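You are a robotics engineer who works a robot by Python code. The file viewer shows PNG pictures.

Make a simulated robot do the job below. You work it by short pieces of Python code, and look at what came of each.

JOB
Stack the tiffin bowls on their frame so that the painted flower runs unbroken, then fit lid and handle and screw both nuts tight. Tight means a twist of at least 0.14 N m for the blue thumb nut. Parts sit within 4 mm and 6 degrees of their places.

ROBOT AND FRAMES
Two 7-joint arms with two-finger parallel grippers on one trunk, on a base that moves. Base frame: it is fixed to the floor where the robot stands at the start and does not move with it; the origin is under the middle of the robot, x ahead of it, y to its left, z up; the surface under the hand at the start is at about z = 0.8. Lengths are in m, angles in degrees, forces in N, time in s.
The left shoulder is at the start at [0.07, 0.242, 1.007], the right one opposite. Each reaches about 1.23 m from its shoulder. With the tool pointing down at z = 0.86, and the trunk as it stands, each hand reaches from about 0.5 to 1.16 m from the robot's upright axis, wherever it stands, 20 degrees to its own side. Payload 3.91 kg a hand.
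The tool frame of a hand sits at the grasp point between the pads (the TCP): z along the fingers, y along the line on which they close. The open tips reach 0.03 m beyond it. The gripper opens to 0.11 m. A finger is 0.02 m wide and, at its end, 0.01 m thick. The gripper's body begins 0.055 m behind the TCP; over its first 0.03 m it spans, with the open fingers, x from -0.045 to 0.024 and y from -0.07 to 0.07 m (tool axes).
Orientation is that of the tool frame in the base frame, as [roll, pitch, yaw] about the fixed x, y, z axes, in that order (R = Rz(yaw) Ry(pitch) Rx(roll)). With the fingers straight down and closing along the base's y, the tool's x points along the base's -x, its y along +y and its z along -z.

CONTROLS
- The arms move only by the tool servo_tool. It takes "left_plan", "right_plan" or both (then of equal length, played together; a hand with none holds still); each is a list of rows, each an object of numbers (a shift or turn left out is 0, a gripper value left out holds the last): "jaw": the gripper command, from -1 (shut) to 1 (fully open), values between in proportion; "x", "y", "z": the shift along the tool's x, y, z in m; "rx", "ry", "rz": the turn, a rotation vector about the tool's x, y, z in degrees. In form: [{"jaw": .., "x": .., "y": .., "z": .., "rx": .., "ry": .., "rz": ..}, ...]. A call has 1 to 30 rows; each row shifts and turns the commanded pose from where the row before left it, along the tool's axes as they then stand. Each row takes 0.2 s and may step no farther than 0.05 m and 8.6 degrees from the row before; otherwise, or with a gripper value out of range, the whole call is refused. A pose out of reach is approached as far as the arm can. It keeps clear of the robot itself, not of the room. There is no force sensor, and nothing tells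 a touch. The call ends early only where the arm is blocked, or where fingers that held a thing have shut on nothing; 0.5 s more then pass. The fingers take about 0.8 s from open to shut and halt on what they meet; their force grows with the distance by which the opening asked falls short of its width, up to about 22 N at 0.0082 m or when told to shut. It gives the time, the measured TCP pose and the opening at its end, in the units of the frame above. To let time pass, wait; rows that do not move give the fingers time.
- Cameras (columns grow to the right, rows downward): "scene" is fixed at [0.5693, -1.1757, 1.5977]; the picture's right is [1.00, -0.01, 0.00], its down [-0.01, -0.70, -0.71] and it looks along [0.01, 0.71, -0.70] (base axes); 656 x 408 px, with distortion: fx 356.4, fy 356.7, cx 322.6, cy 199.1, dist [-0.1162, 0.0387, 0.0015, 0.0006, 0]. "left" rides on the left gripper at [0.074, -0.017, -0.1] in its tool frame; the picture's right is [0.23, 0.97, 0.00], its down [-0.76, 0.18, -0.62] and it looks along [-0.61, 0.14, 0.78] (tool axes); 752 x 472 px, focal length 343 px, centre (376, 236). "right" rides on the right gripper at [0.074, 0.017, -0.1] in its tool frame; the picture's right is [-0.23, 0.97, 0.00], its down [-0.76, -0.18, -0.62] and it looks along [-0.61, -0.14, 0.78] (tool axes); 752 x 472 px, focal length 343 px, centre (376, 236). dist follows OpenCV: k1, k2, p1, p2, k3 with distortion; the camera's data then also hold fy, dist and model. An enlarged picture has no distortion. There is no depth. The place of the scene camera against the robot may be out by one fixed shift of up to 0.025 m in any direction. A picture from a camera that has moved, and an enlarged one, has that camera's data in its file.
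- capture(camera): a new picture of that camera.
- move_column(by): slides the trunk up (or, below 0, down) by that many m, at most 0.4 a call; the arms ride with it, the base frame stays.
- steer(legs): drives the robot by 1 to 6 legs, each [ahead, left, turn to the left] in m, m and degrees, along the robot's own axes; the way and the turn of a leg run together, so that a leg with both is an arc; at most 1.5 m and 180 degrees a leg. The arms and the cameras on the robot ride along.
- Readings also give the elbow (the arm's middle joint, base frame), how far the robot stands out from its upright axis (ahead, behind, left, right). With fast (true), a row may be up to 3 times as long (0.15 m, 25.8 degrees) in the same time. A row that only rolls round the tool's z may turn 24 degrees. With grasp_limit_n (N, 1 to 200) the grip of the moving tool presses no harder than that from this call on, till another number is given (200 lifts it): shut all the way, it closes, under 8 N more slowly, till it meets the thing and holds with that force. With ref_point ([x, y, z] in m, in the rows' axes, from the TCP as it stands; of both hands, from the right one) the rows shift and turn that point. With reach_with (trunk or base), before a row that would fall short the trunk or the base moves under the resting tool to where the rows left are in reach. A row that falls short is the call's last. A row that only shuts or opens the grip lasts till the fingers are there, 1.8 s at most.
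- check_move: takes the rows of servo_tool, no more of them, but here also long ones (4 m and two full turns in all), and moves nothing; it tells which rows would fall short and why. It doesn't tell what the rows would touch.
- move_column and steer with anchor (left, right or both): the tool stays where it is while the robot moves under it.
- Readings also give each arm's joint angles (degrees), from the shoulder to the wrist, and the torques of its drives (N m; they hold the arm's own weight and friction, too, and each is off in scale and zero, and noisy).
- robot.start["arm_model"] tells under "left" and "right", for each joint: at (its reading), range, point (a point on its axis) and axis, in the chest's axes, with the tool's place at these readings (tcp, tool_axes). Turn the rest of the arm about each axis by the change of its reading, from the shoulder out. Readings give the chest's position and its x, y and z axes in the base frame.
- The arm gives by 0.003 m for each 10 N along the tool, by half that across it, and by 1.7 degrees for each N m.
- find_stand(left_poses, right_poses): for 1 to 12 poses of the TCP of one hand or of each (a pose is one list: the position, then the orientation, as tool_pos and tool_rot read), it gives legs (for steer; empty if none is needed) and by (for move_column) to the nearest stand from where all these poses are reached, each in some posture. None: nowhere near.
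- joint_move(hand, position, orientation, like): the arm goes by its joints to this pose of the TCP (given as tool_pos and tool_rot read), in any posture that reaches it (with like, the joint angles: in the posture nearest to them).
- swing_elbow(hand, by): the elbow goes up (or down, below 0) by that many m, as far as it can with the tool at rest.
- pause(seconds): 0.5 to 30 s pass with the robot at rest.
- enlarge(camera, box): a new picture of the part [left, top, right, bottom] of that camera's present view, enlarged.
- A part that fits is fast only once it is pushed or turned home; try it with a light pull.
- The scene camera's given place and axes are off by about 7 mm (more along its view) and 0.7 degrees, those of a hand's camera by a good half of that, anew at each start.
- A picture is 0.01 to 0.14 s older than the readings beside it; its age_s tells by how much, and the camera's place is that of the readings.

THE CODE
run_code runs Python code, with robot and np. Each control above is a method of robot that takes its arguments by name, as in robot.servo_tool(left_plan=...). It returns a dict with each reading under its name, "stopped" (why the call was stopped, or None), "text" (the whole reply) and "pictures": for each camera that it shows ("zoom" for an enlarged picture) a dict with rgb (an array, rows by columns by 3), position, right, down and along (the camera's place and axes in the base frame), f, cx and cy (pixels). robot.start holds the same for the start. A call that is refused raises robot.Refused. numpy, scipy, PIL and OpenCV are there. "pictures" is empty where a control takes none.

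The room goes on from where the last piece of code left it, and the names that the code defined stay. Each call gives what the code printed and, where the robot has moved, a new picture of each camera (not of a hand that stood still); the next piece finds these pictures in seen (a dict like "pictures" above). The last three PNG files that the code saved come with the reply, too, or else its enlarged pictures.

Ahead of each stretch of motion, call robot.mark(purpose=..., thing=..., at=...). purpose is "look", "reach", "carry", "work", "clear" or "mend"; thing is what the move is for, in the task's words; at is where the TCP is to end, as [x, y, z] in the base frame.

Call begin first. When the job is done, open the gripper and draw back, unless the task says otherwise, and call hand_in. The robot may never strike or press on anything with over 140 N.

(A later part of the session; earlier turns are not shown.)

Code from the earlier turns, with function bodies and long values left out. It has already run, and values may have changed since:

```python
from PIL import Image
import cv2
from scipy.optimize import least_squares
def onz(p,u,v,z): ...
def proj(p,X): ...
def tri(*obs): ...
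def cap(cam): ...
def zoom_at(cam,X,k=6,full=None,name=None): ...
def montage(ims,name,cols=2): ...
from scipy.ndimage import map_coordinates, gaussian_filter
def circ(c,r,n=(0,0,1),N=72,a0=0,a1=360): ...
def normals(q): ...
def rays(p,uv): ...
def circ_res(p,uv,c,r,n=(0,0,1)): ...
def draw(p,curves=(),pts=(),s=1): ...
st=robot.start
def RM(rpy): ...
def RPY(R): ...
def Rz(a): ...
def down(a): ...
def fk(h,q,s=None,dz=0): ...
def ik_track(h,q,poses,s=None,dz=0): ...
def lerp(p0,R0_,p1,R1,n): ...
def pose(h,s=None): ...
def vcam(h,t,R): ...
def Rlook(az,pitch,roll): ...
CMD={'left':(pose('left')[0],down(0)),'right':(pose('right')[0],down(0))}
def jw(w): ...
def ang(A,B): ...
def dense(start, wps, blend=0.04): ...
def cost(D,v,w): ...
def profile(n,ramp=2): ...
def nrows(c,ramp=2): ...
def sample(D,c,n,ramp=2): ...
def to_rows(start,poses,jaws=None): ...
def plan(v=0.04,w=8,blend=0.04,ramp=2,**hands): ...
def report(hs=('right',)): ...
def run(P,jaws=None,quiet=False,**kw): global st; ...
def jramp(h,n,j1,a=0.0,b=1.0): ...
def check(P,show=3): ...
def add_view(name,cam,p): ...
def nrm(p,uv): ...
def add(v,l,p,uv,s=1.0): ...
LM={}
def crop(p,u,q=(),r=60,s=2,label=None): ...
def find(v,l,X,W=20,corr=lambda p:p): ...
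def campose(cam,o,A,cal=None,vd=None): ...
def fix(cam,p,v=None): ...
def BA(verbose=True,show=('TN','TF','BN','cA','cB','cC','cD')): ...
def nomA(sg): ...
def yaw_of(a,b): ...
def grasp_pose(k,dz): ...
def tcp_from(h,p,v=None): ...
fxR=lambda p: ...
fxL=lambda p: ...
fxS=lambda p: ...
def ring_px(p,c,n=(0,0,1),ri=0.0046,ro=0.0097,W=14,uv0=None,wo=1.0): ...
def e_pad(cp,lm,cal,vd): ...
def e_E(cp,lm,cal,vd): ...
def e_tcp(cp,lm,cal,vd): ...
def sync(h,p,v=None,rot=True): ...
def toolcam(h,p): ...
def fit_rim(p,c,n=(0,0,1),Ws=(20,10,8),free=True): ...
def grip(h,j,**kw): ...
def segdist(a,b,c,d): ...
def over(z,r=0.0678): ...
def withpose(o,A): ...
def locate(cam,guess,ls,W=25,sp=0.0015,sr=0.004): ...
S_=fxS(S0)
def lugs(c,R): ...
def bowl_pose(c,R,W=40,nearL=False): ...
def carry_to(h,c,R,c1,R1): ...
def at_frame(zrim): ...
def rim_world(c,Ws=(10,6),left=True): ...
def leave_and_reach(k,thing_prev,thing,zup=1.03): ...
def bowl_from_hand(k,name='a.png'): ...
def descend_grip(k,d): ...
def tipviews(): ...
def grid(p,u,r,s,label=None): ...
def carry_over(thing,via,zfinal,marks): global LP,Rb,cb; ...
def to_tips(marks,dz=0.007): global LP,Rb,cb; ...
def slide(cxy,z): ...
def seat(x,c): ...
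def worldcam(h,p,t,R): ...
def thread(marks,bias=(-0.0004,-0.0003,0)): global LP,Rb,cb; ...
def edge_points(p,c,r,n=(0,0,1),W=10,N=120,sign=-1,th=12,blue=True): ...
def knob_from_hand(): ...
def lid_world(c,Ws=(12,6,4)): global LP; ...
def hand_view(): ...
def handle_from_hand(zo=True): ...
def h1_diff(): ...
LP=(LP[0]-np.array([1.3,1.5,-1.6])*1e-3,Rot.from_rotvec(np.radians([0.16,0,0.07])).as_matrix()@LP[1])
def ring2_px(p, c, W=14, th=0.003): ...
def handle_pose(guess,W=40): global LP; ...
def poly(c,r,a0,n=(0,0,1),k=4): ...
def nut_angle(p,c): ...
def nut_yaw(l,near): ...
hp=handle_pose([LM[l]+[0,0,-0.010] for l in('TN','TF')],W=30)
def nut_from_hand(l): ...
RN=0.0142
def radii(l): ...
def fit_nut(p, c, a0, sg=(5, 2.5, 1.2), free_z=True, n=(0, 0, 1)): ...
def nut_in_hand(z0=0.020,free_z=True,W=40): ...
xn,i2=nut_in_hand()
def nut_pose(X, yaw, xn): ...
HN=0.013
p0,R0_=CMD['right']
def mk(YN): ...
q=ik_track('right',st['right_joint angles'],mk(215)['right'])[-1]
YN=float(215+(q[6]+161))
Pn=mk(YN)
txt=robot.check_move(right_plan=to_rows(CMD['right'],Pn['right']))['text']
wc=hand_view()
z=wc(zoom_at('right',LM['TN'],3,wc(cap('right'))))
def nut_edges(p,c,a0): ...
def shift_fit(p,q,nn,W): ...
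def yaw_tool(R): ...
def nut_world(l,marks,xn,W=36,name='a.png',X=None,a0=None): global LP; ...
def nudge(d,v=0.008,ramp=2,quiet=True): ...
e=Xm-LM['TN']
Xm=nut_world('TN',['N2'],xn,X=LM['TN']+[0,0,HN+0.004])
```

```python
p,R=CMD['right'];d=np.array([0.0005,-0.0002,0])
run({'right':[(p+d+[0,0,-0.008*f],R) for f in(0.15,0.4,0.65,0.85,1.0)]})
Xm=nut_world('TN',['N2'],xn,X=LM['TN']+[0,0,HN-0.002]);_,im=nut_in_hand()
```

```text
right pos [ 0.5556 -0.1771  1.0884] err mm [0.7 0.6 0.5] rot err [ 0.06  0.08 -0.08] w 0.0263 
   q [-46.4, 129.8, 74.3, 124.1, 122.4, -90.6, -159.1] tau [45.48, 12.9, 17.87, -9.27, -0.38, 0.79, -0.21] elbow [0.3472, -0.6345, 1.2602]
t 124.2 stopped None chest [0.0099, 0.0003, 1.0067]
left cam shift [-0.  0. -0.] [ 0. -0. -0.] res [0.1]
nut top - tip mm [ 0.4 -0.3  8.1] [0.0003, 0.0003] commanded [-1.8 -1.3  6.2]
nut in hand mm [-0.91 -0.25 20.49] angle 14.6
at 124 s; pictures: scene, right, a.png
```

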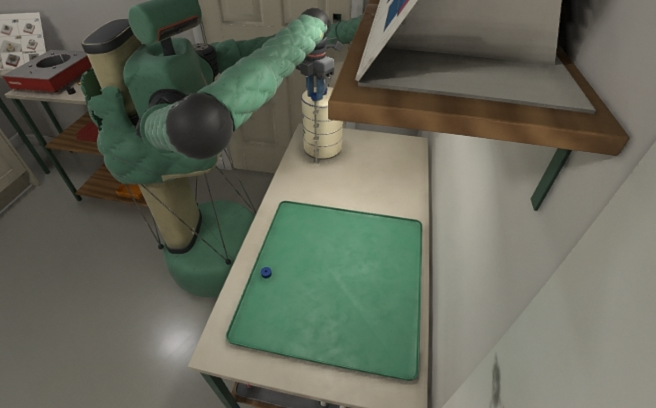

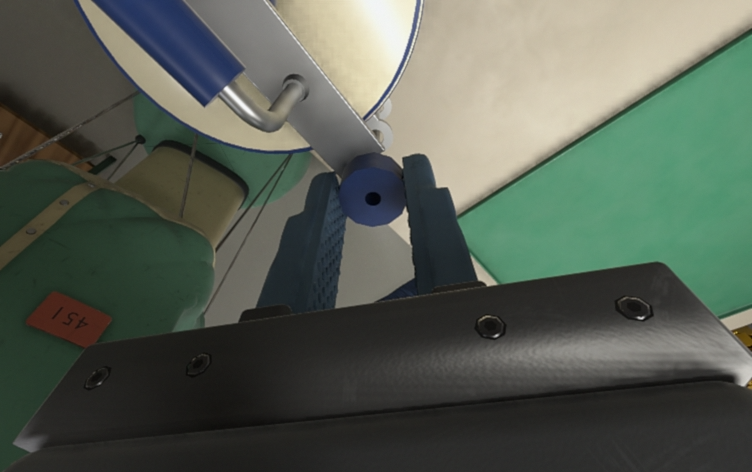

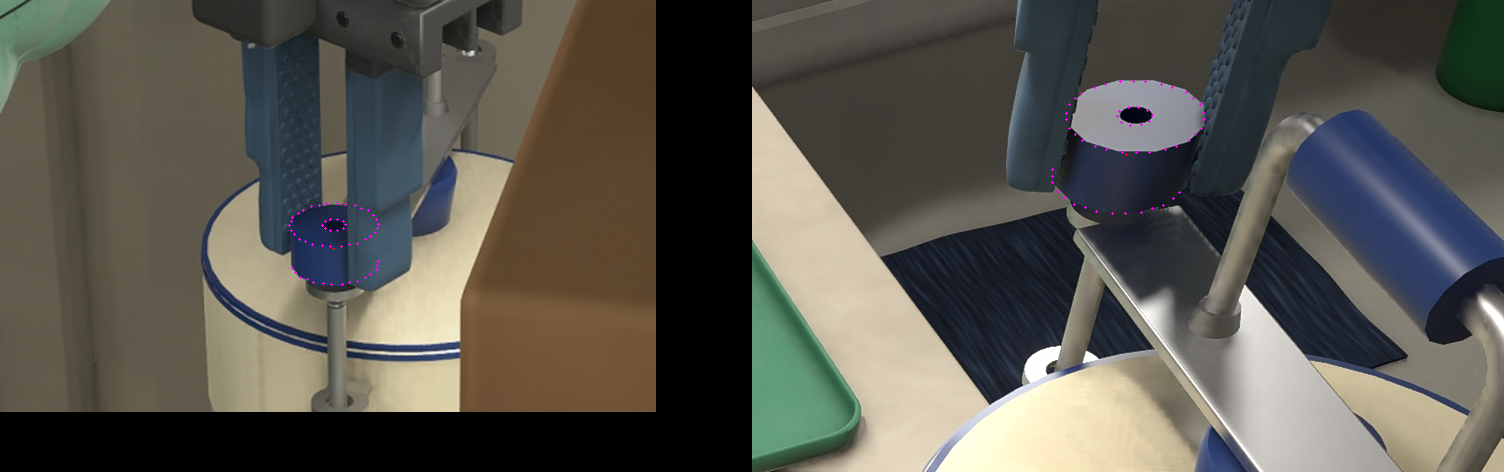

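```python
def turn(deg,dz,xn,w=8.4,ramp=1,quiet=False,dxy=(0,0),**kw):
    p,R=CMD['right'];X=p+R@xn[:3];n=nrows(abs(deg)/w,ramp);f=np.cumsum(profile(n,ramp));f/=f[-1];P=[]
    for s in f:
        R1_=Rz(-deg*s)@R;P.append((X+np.r_[dxy,dz]*s-R1_@xn[:3],R1_))
    return run({'right':P},quiet=quiet,**kw)
robot.mark(purpose='work',thing='first blue thumb nut',at=(CMD['right'][0]-[0,0,0.005]).tolist())
turn(60,-0.003,xn)
Xm=nut_world('TN',['N2'],xn,X=LM['TN']+[0,0,HN-0.006]);_,im=nut_in_hand()
```

```text
right pos [ 0.5555 -0.1773  1.0881] err mm [0.6 1.3 3.2] rot err [-0.1   0.02  0.12] w 0.0263 
   q [-39.1, 131.6, 65.7, 124.1, 124.8, -86.2, -102.5] tau [37.07, 14.91, 13.39, -6.39, -0.37, 0.83, -0.54] elbow [0.325, -0.6263, 1.2983]
t 126.3 stopped None chest [0.0096, -0.0002, 1.0062]
left cam shift [ 0.  0. -0.] [ 0.01 -0.   -0.  ] res [0.2]
nut top - tip mm [-0.8 -2.4  5.7] [0.0011, 0.0011] commanded [-1.8 -1.3  3.2]
nut in hand mm [-0.84 -0.21 20.41] angle 14.8
at 126 s; pictures: scene, right, a.png
```

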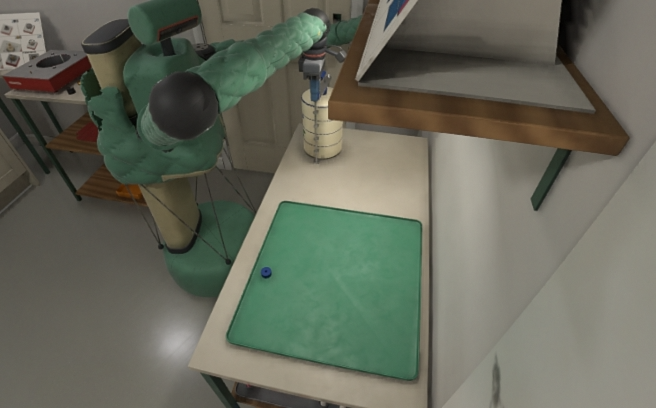

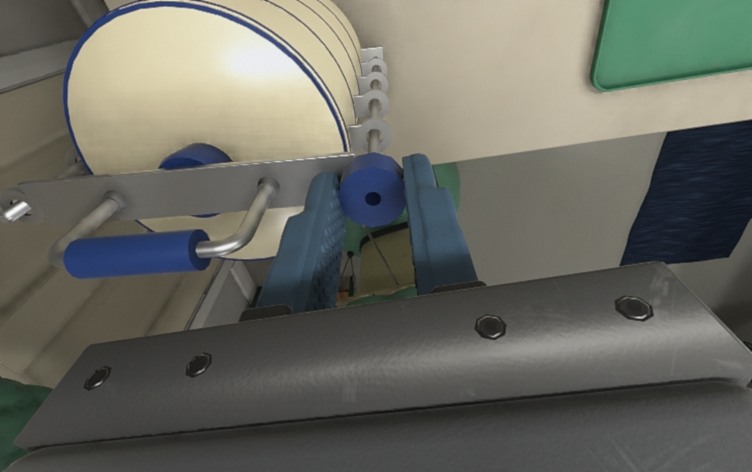

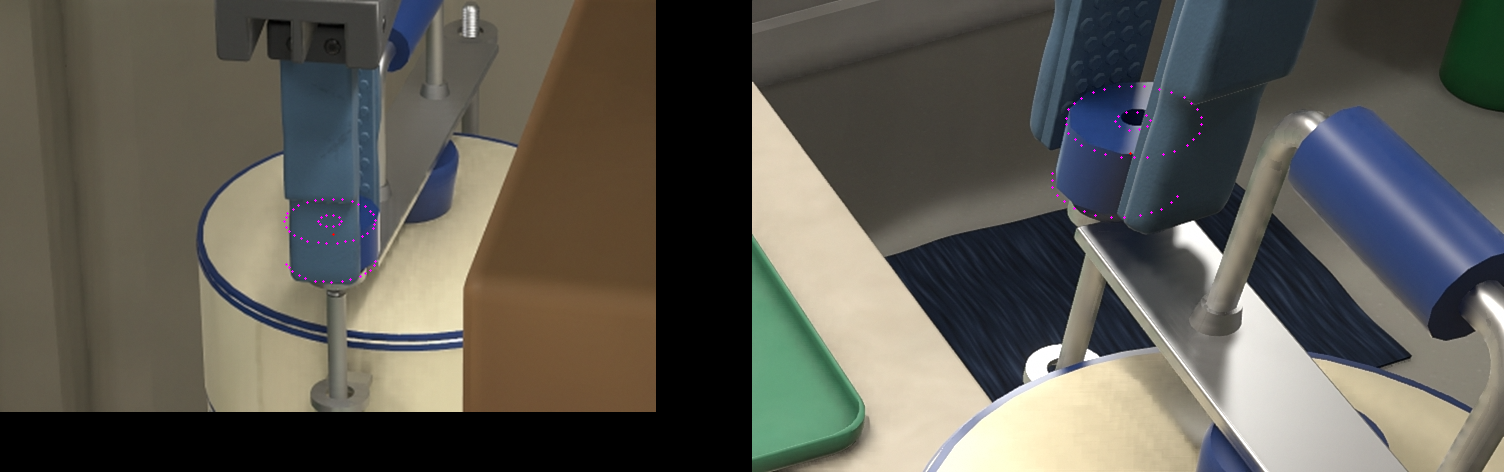

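```python
def nut_height(l,h0,a0=None,name='a.png',W=14,marks=('N2',)):
    global LP
    if marks: LP,_=locate('left',LP,list(marks),sp=0.0002,sr=0.0004)
    X=LM[l]+[0,0,h0];fx=withpose(*LP);full=fx(cap('left'));zl=fx(zoom_at('left',X-[0,0,0.004],6,full))
    a0=yaw_tool(CMD['right'][1])-xn[3] if a0 is None else a0
    d,_=shift_fit(zl,*nut_edges(zl,X,a0),W);u=proj(zl,X)[0]+d
    f=least_squares(lambda h:proj(zl,LM[l]+[0,0,h[0]])[0]-u,[h0],x_scale=0.001);print('nut top above tip mm',round(f.x[0]*1e3,2),'res px',f.fun.round(1))
    o='TF' if l=='TN' else 'TN';zo=fx(zoom_at('left',LM[o],6,full))
    montage([draw(zl,[],(nut_edges(zl,X,a0)[0]+d)[::2]),draw(zo,[circ(LM[o],0.002,N=12),circ(LM[o]-[0,0,0.0098],0.0097,N=24)])],name);return f.x[0]
h=nut_height('TN',0.0078,name='b.png')
turn(120,0.0003,xn)
h=nut_height('TN',0.007);_,im=nut_in_hand()
```

```text
left cam shift [ 0.  0. -0.] [ 0. -0. -0.] res [0.]
nut top above tip mm 7.62 res px [3.3 0.9]
right pos [ 0.5563 -0.1784  1.0876] err mm [2.9 0.2 2.4] rot err [-0.01  0.14 -0.08] w 0.0263 
   q [-26.8, 136.8, 50.5, 124.2, 130.7, -77.5, 11.2] tau [35.27, 15.64, 13.82, -8.43, -0.16, 0.61, -0.26] elbow [0.277, -0.5933, 1.3637]
t 129.8 stopped None chest [0.0094, 0.0, 1.0066]
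left cam shift [-0.1 -0.   0.1] [-0.01  0.01 -0.01] res [0.6]
nut top above tip mm 7.33 res px [1.9 0.5]
nut in hand mm [-0.91 -0.27 20.53] angle 13.6
at 130 s; pictures: scene, right, b.png, a.png
```

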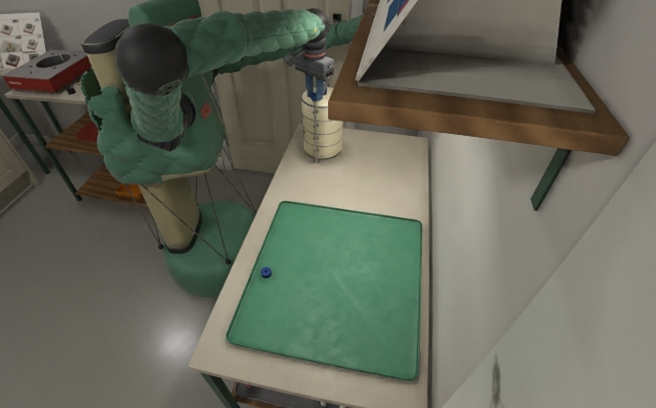

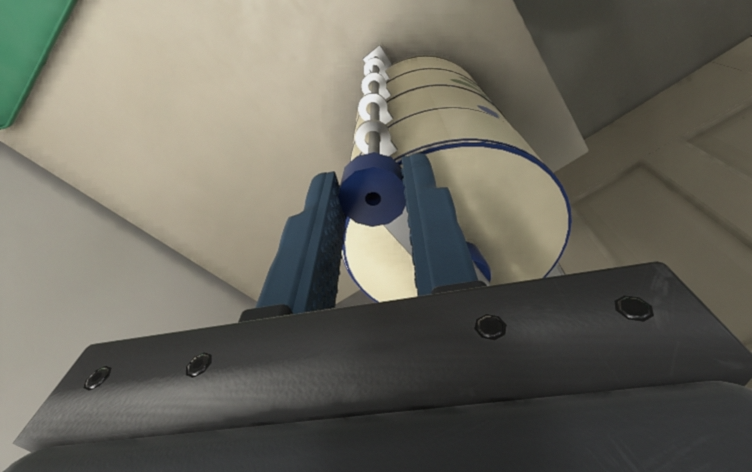

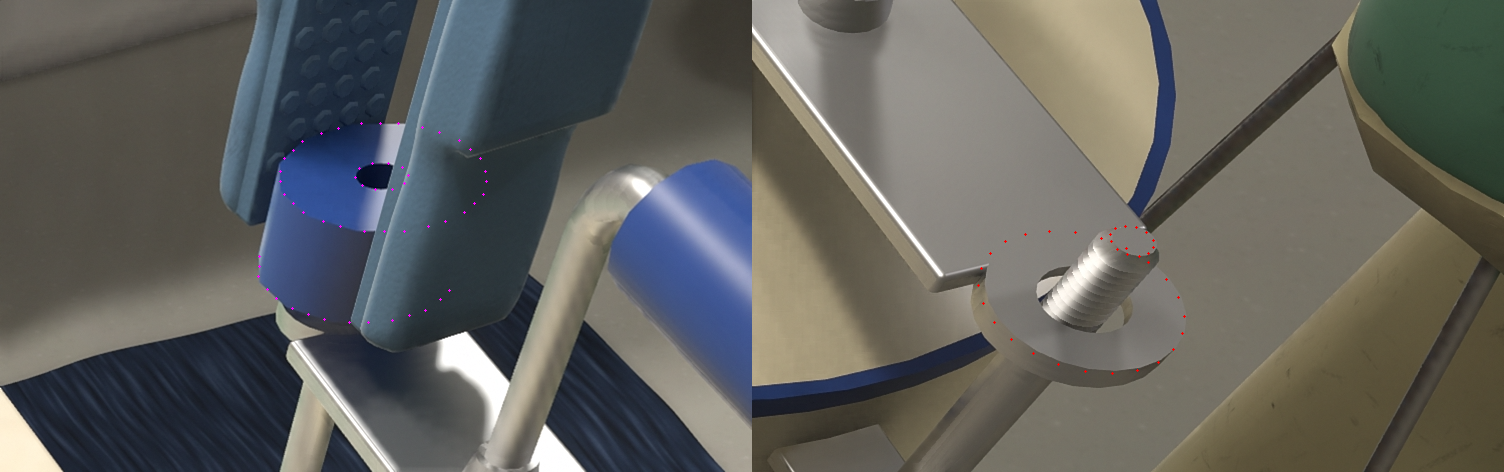

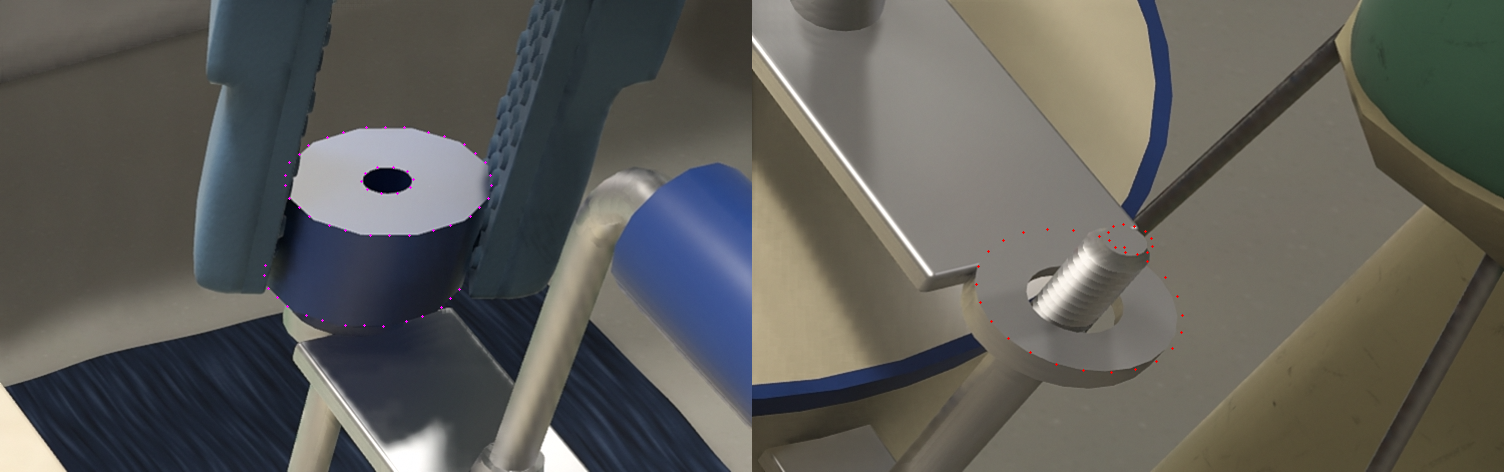

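```python
turn(158,0.0012,xn)
h=nut_height('TN',0.0068);_,im=nut_in_hand();Image.fromarray(im).save('b.png')
```

```text
right pos [ 0.5565 -0.1765  1.0877] err mm [1.8 0.9 1.3] rot err [-0.19  0.06 -0.48] w 0.0263 
   q [-22.2, 140.2, 44.6, 124.0, 134.0, -73.9, 165.9] tau [36.75, 15.9, 14.91, -10.37, -0.19, 1.26, -0.24] elbow [0.2586, -0.5677, 1.3971]
t 134.2 stopped None chest [0.0087, -0.001, 1.0055]
left cam shift [ 0. -0. -0.] [ 0.   -0.    0.01] res [0.2]
nut top above tip mm 7.45 res px [-1.5 -0.4]
nut in hand mm [-0.88 -0.28 20.48] angle 14.7
at 134 s; pictures: scene, right, a.png, b.png
```

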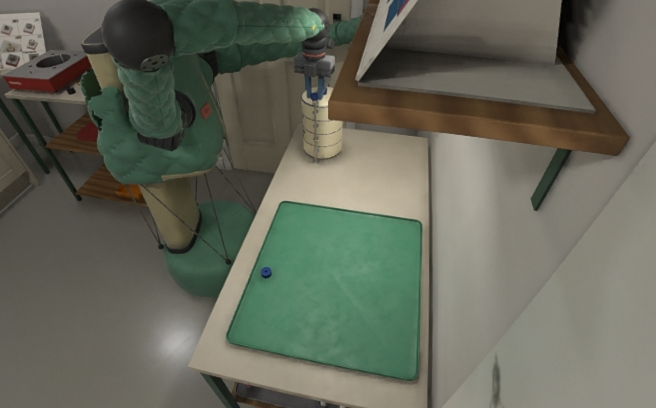

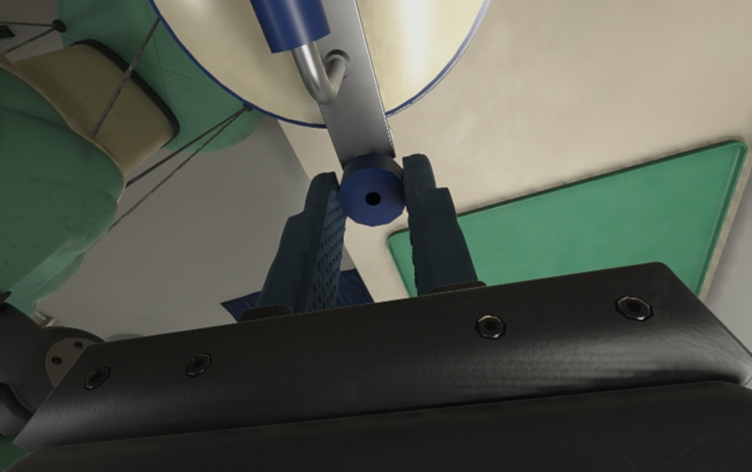

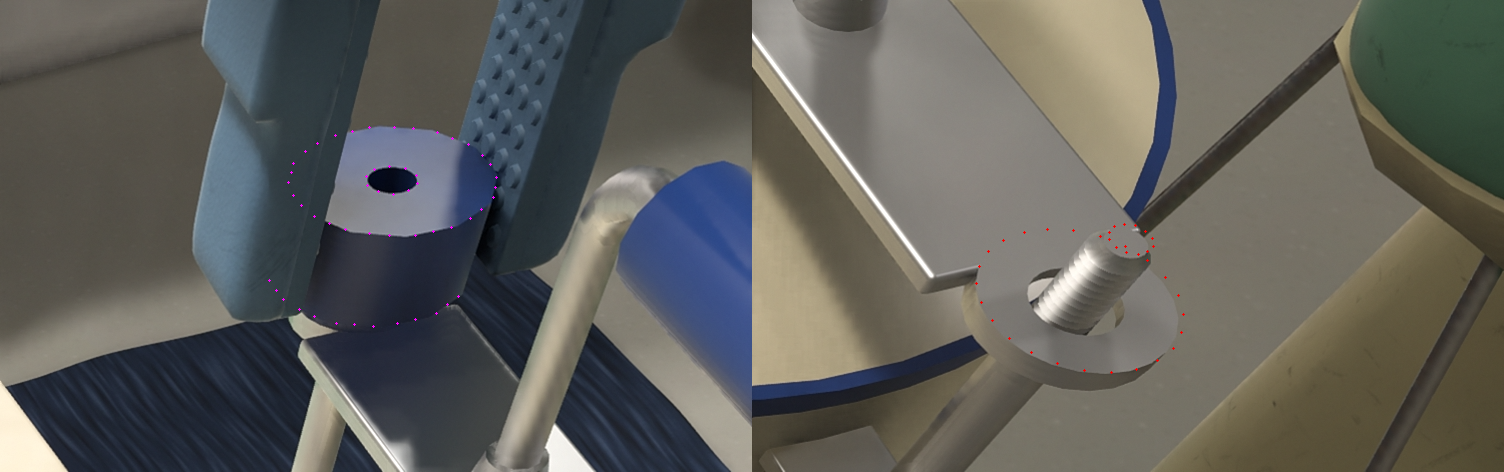

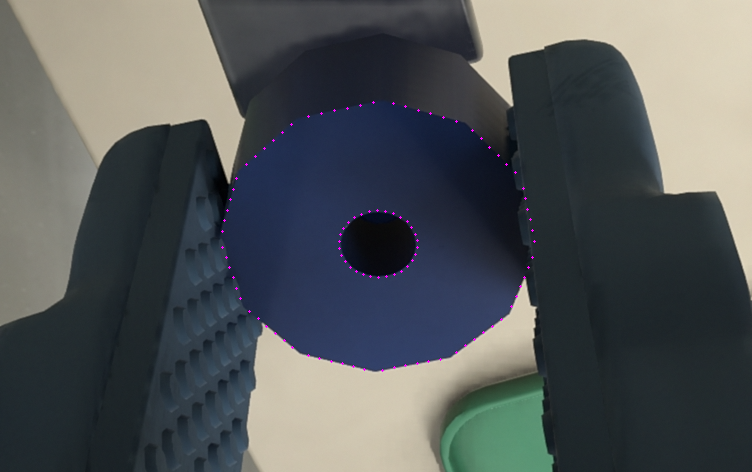

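```python
Xm=nut_world('TN',['N2'],xn,X=LM['TN']+[0,0,0.007],W=12)
TV=tipviews();TC={k:proj(p,LM[k[1]])[0] for k,p in TV.items()}
zb_=fxS(zoom_at('scene',LM['BN'],10,S_))
montage([grid(TV[k],TC[k],45,4,''.join(k)) for k in TV if k!=('L','TN')]+[grid(zb_,proj(zb_,LM['BN'])[0],45,4)],'b.png',4)
```

```text
left cam shift [ 0. -0. -0.] [ 0. -0.  0.] res [0.1]
nut top - tip mm [-0.3 -0.2  7.1] [0.0, 0.0] commanded [-1.8 -1.3  4.7]
at 134 s; pictures: a.png, b.png
```

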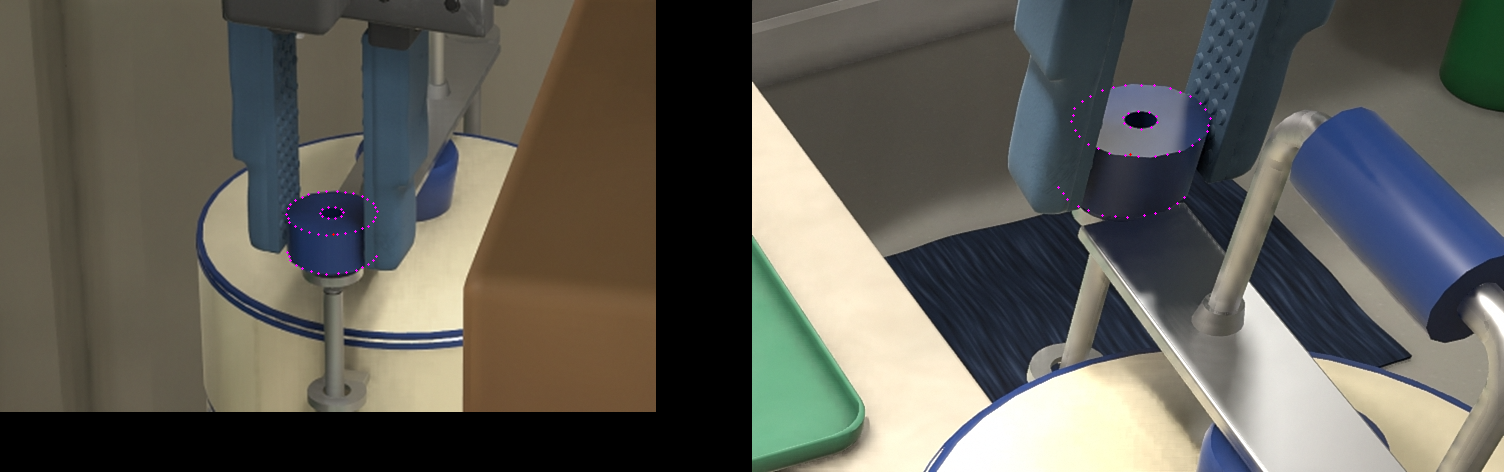

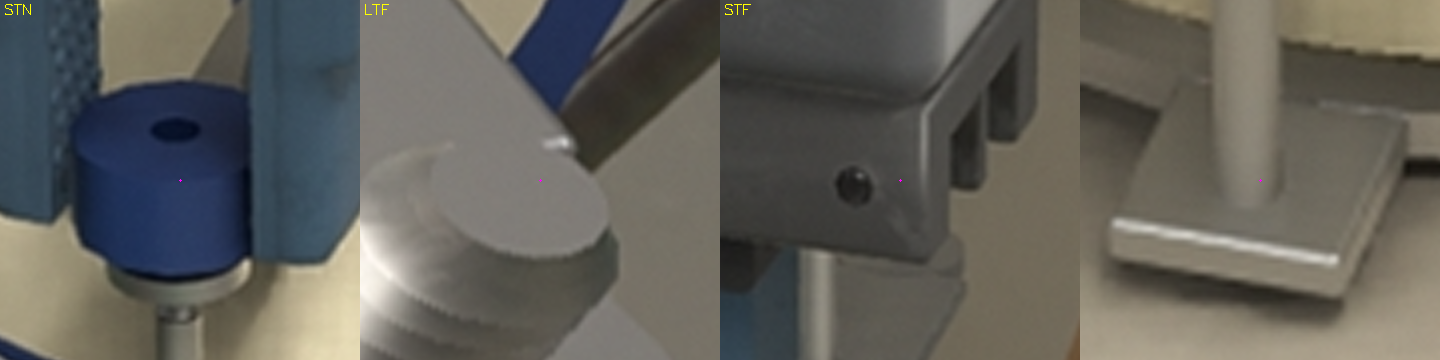

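```python
def roll(deg,step=23,first=(0,0,0),last=(0,0,0),quiet=True,**kw):
    # clockwise seen from above for deg>0; small shifts ride on the first and last rows
    p,R=CMD['right'];s=np.sign(deg);rest=abs(deg)-16;n=int(np.ceil(rest/step));a=[8]+[rest/n]*n+[8];P=[];cum=0
    for i,x in enumerate(a):
        cum+=x;P.append((p+np.array(first)+(np.array(last) if i==len(a)-1 else 0),R@Rz(s*cum)))
    return run({'right':P},quiet=quiet,**kw)
def rewind(deg=330,shift=(0,0,0)):
    grip('right',jw(0.036),quiet=True)
    ok=roll(-deg,first=shift)
    x,im=nut_in_hand();print(st['right_joint angles'],st['stopped']);return x,im
robot.mark(purpose='work',thing='first blue thumb nut',at=(CMD['right'][0]).tolist())
xo,im=rewind(330,CMD['right'][1]@np.r_[xn[:2],0]);Image.fromarray(im).save('b.png')
h=nut_height('TN',0.007,a0=yaw_tool(CMD['right'][1])-xo[3]);report()
```

```text
nut in hand mm [-0.45  0.39 20.01] angle 14.3
[-52.5, 128.9, 81.7, 124.3, 120.7, -94.4, -148.7] None
left cam shift [-0.  0.  0.] [-0.  0. -0.] res [0.1]
nut top above tip mm 7.36 res px [0.4 0.1]
right pos [ 0.5547 -0.1768  1.0871] err mm [0.5 1.3 0.7] rot err [-0.06  0.22 -0.18] w 0.0363 
   q [-52.5, 128.9, 81.7, 124.3, 120.7, -94.4, -148.7] tau [45.17, 11.81, 17.7, -7.84, -0.26, 0.32, -0.29] elbow [0.368, -0.641, 1.2252]
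t 139.0 stopped None chest [0.0095, -0.0009, 1.0061]
at 139 s; pictures: scene, right, b.png, a.png
```

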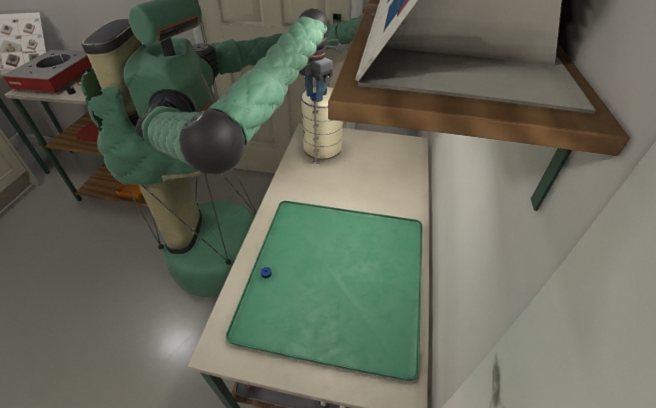

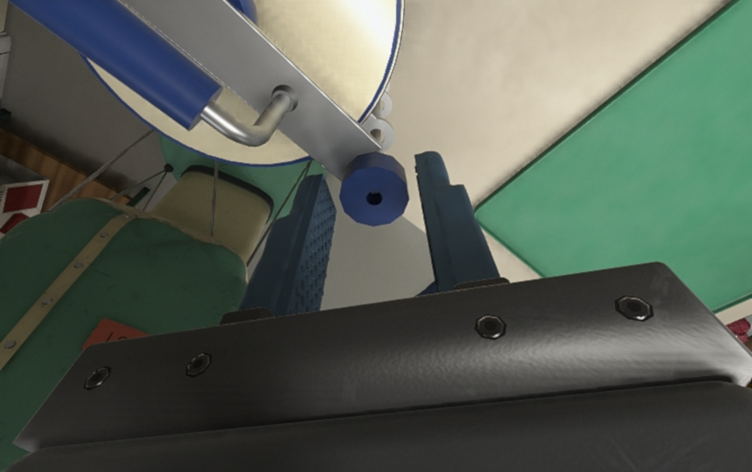

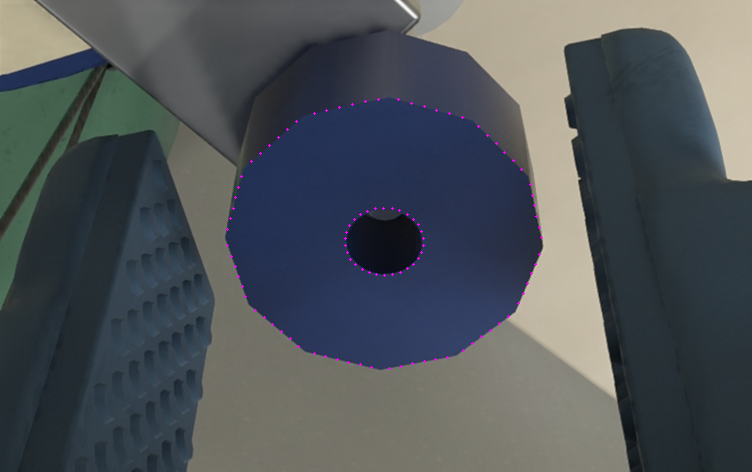

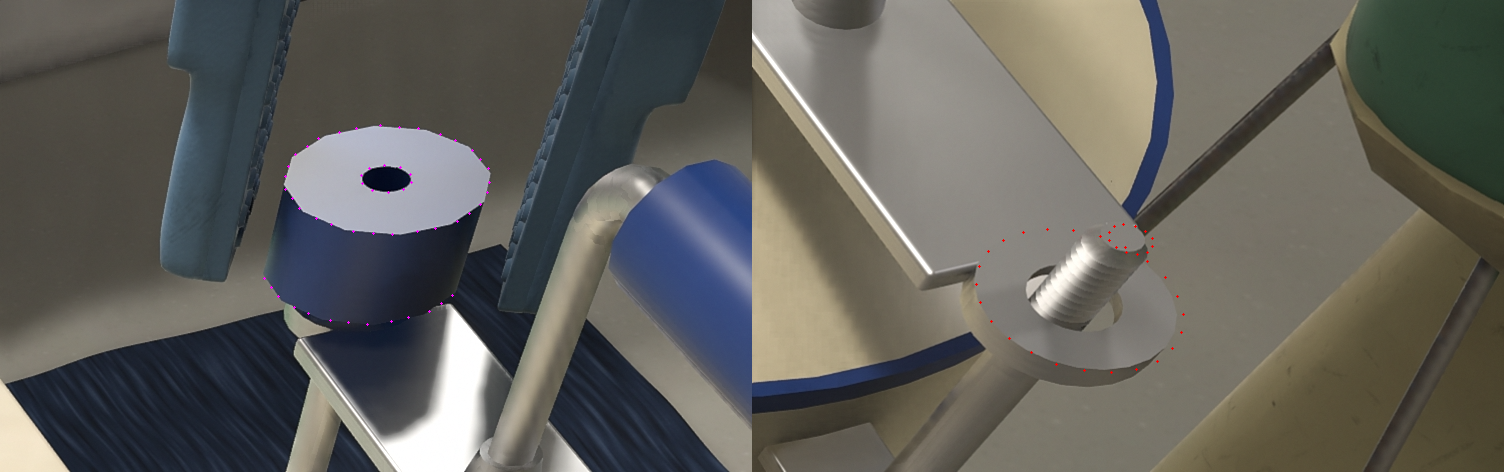

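```python
def stroke(l,h0,deg=330,F=10,marks=('N2',)):
    global xn
    grip('right',-1,quiet=True,grasp_limit_n=F)
    x0,_=nut_in_hand();print('w',st['right_width'],'tau7',st['right_joint torques'][6])
    dz=-0.001*deg/360
    roll(deg,step=18,first=(0,0,dz/2),last=(0,0,dz/2),quiet=False)
    xn,im=nut_in_hand();Image.fromarray(im).save('b.png')
    return nut_height(l,h0+dz,marks=marks)
h=stroke('TN',0.0071)
Xm=nut_world('TN',['N2'],xn,X=LM['TN']+[0,0,h],W=12,name='c.png')
```

```text
nut in hand mm [-0.64 -0.24 19.97] angle 14.5
w 0.0267 tau7 -0.3
right pos [ 0.5556 -0.1782  1.0853] err mm [ 1.4 -0.1 -0.2] rot err [ 0.06  0.19 -0.18] w 0.0267 
   q [-20.3, 141.4, 42.0, 124.4, 135.3, -72.1, 164.1] tau [36.16, 14.68, 14.71, -9.29, 0.13, 0.98, -0.38] elbow [0.248, -0.5615, 1.4093]
t 144.9 stopped None chest [0.0094, -0.0003, 1.0055]
nut in hand mm [-0.69 -0.26 19.71] angle 14.6
left cam shift [ 0.  0. -0.] [ 0. -0.  0.] res [0.1]
nut top above tip mm 6.88 res px [1.3 0.4]
left cam shift [ 0.  0. -0.] [ 0. -0.  0.] res [0.]
nut top - tip mm [-1.  -1.4  5.9] [0.0002, 0.0002] commanded [-2.3 -1.9  4.5]
at 145 s; pictures: scene, right, b.png, a.png, c.png
```

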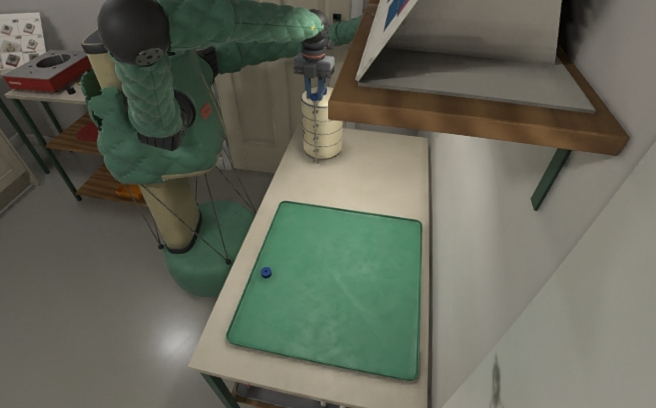

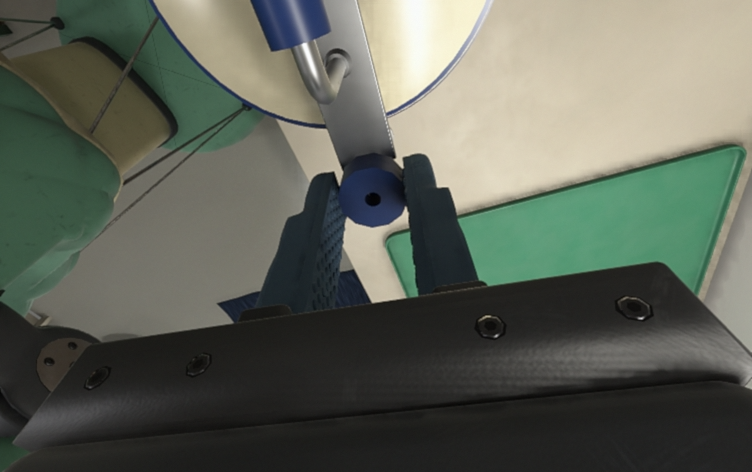

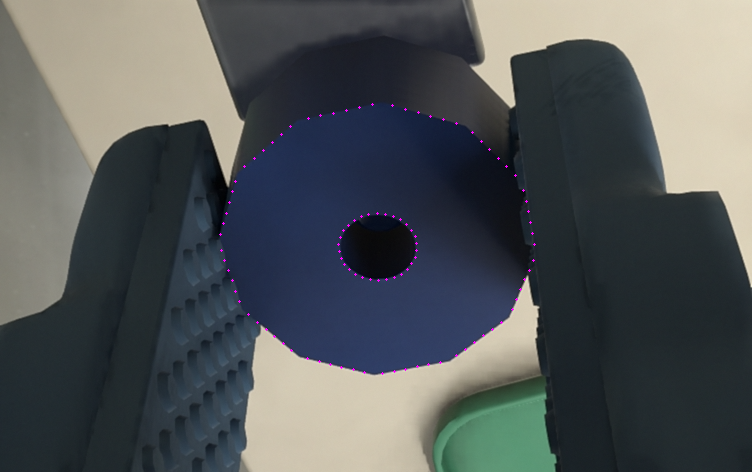

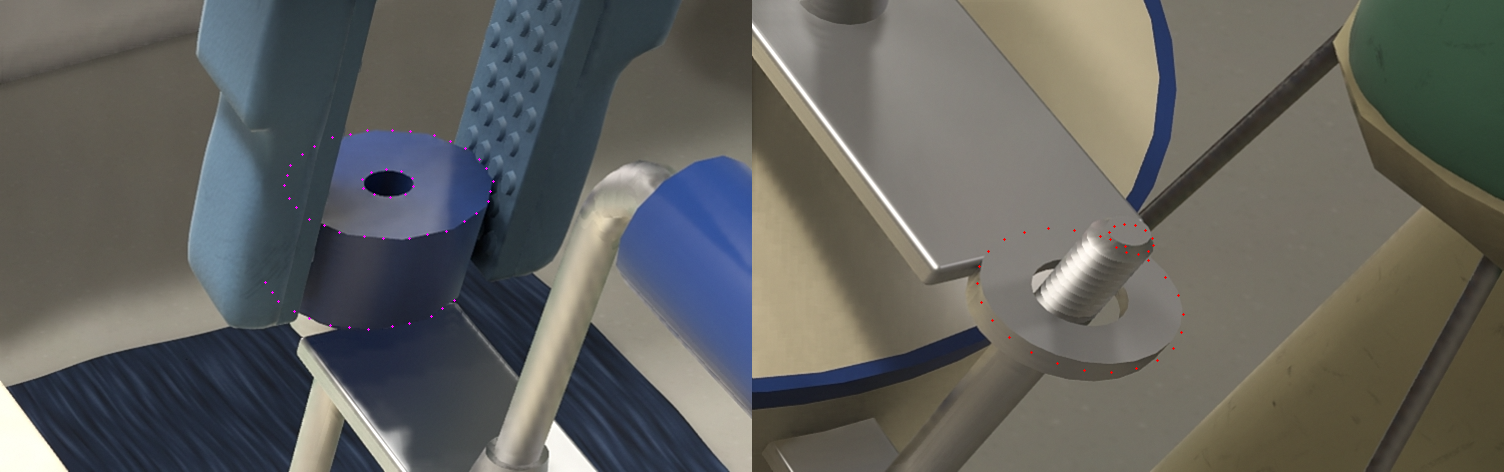

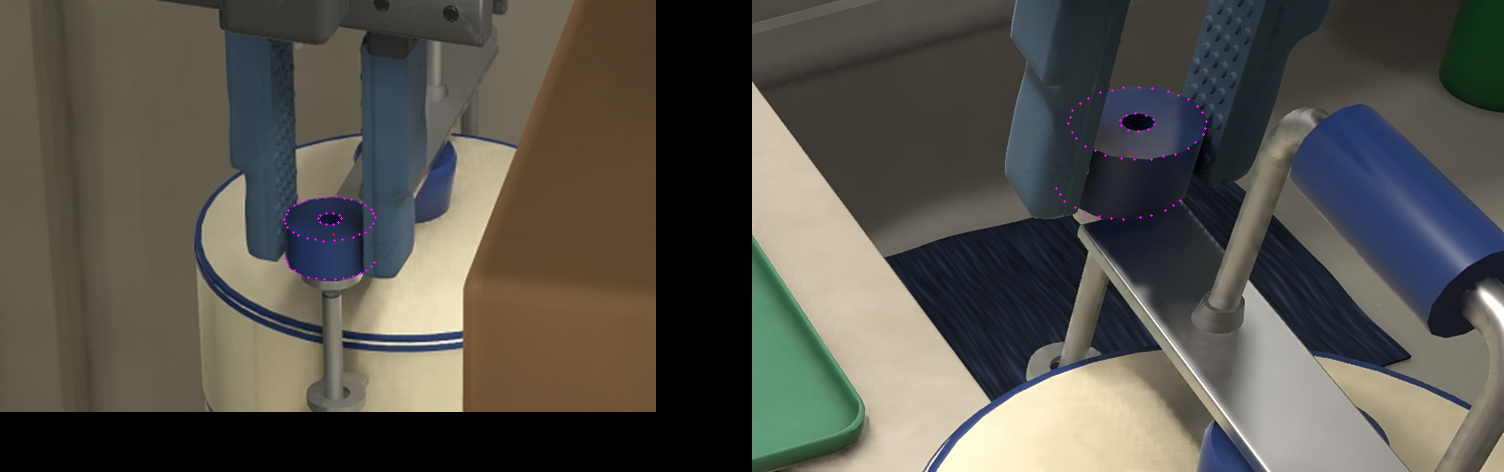

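```python
def cycle(l,Xm,deg=330,back=330,F=10,marks=('N2',)):
    R=CMD['right'][1]
    xo,_=rewind(back,R@np.r_[0.5*(xn[:2]-[0,-0.00025]),0]+[0,0,0.0204-xn[2]])
    if np.linalg.norm(xo[:2])>0.002 or not 0.0188<xo[2]<0.023:
        nudge(CMD['right'][1]@np.r_[0.6*xo[:2],0.8*(xo[2]-0.0204)],ramp=0)
    h=stroke(l,Xm[2]-LM[l][2],deg,F,marks)
    return nut_world(l,list(marks),xn,X=Xm-[0,0,0.001*deg/360],W=14,name='c.png')
Xm=cycle('TN',Xm)
```

```text
nut in hand mm [-0.68  0.98 19.77] angle 15.2
[-51.6, 128.9, 80.3, 124.5, 120.9, -93.6, -149.3] None
nut in hand mm [-0.77 -0.25 19.26] angle 15.0
w 0.0267 tau7 -0.33
right pos [ 0.5553 -0.1778  1.0858] err mm [1.2 0.7 0.5] rot err [ 0.06  0.19 -0.18] w 0.0267 
   q [-21.8, 140.4, 43.8, 124.4, 134.2, -73.1, 165.3] tau [37.37, 14.16, 15.99, -11.55, -0.22, 0.67, -0.23] elbow [0.2543, -0.5656, 1.4012]
t 155.3 stopped None chest [0.0092, -0.0006, 1.0057]
nut in hand mm [-0.69 -0.22 19.21] angle 15.0
left cam shift [-0.  0.  0.] [-0.    0.   -0.01] res [0.2]
nut top above tip mm 6.24 res px [-2.  -0.5]
left cam shift [-0.  0.  0.] [-0.  0. -0.] res [0.1]
nut top - tip mm [-1.2 -0.7  5.4] [0.0001, 0.0001] commanded [-2.4 -2.2  4.8]
at 155 s; pictures: scene, b.png, a.png, c.png
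```

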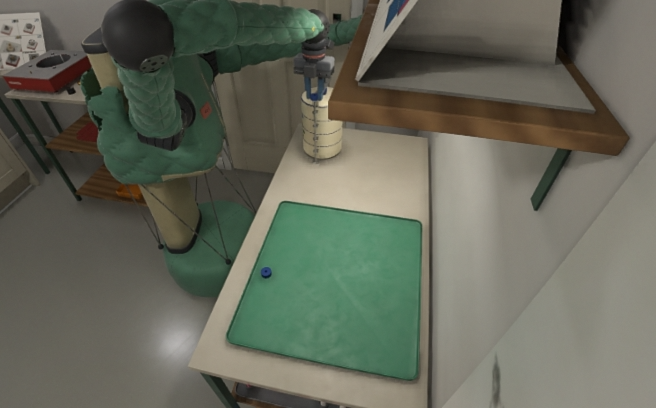

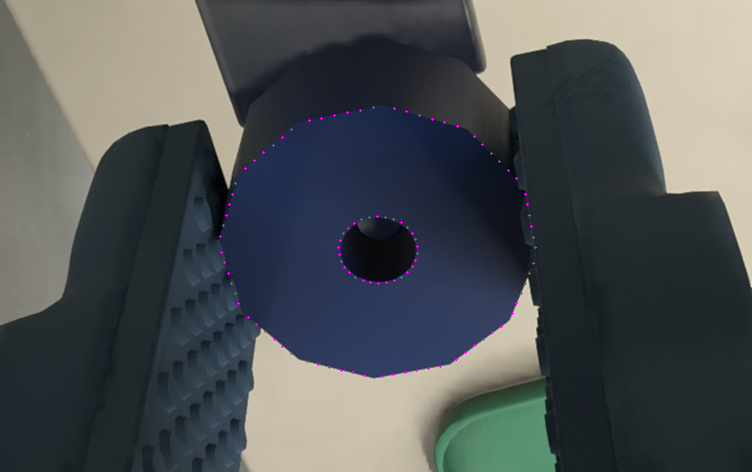

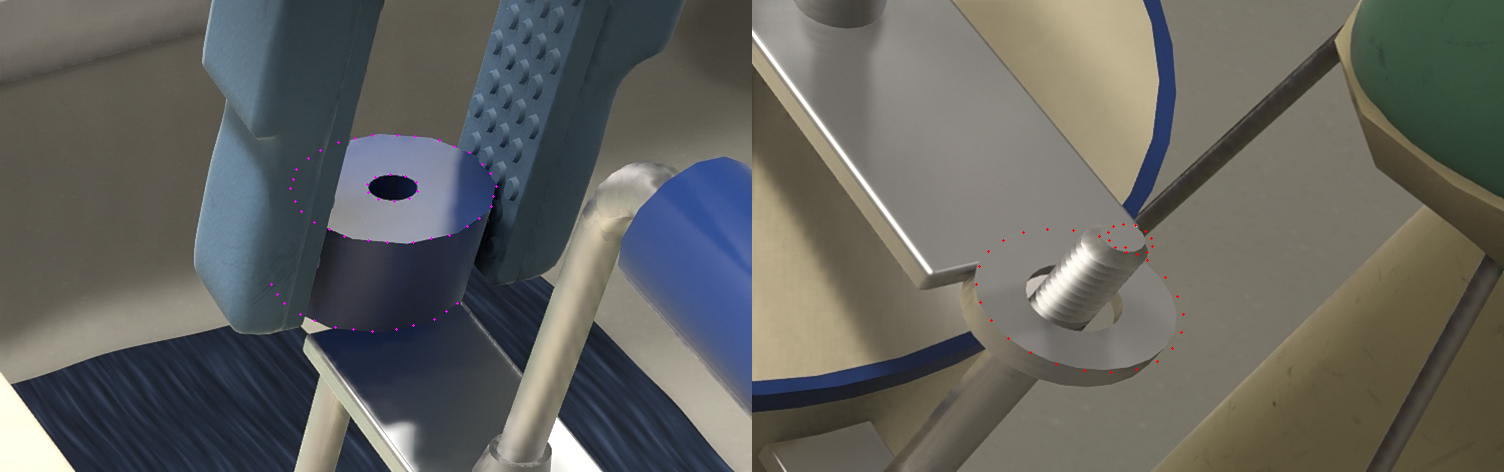

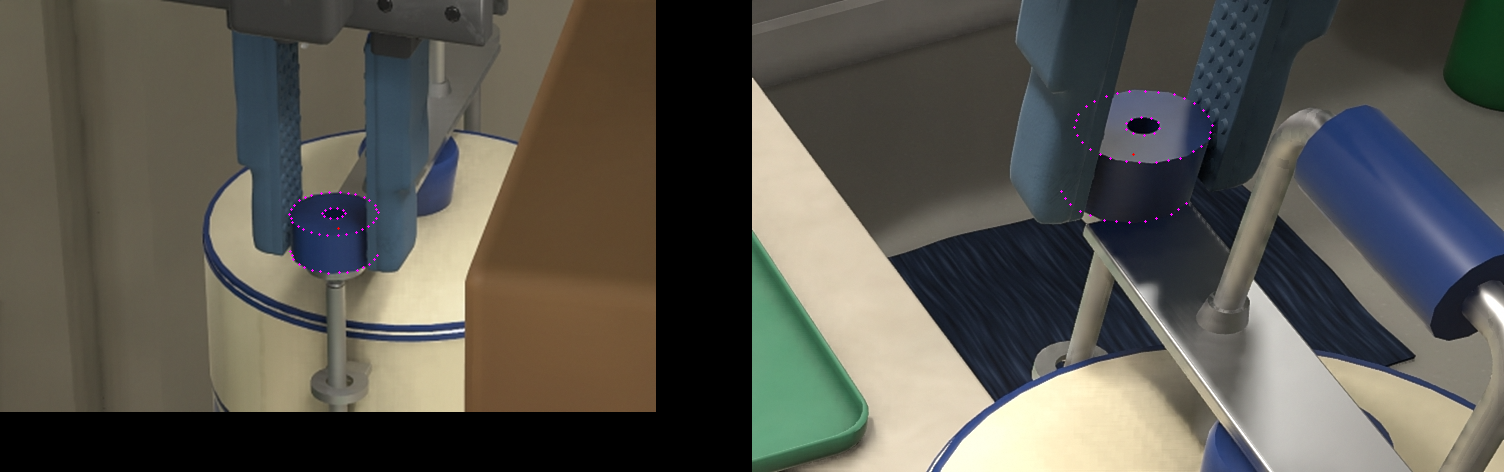

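```python
Xm=cycle('TN',Xm)
```

```text
nut in hand mm [-0.51  0.3  22.21] angle 14.9
[-52.5, 128.6, 81.6, 124.5, 120.5, -94.2, -149.0] None
nut in hand mm [-0.74 -0.23 21.94] angle 14.9
w 0.0267 tau7 -0.22
right pos [ 0.5554 -0.1784  1.0847] err mm [ 1.4  0.4 -0.8] rot err [ 0.06  0.19 -0.18] w 0.0267 
   q [-20.4, 141.2, 42.1, 124.4, 135.2, -72.3, 164.1] tau [35.6, 13.06, 13.21, -10.8, -0.34, 0.61, -0.46] elbow [0.2494, -0.5597, 1.4043]
t 165.7 stopped None chest [0.009, -0.0007, 1.0059]
nut in hand mm [-0.85 -0.28 21.68] angle 14.8
left cam shift [ 0.   0.  -0.1] [ 0.01 -0.01  0.  ] res [0.5]
nut top above tip mm 5.56 res px [5.9 1.6]
left cam shift [ 0.  0. -0.] [ 0. -0. -0.] res [0.1]
nut top - tip mm [-1.3 -2.5  4.1] [0.0002, 0.0002] commanded [-2.6 -2.7  2.6]
at 166 s; pictures: scene, b.png, a.png, c.png
```

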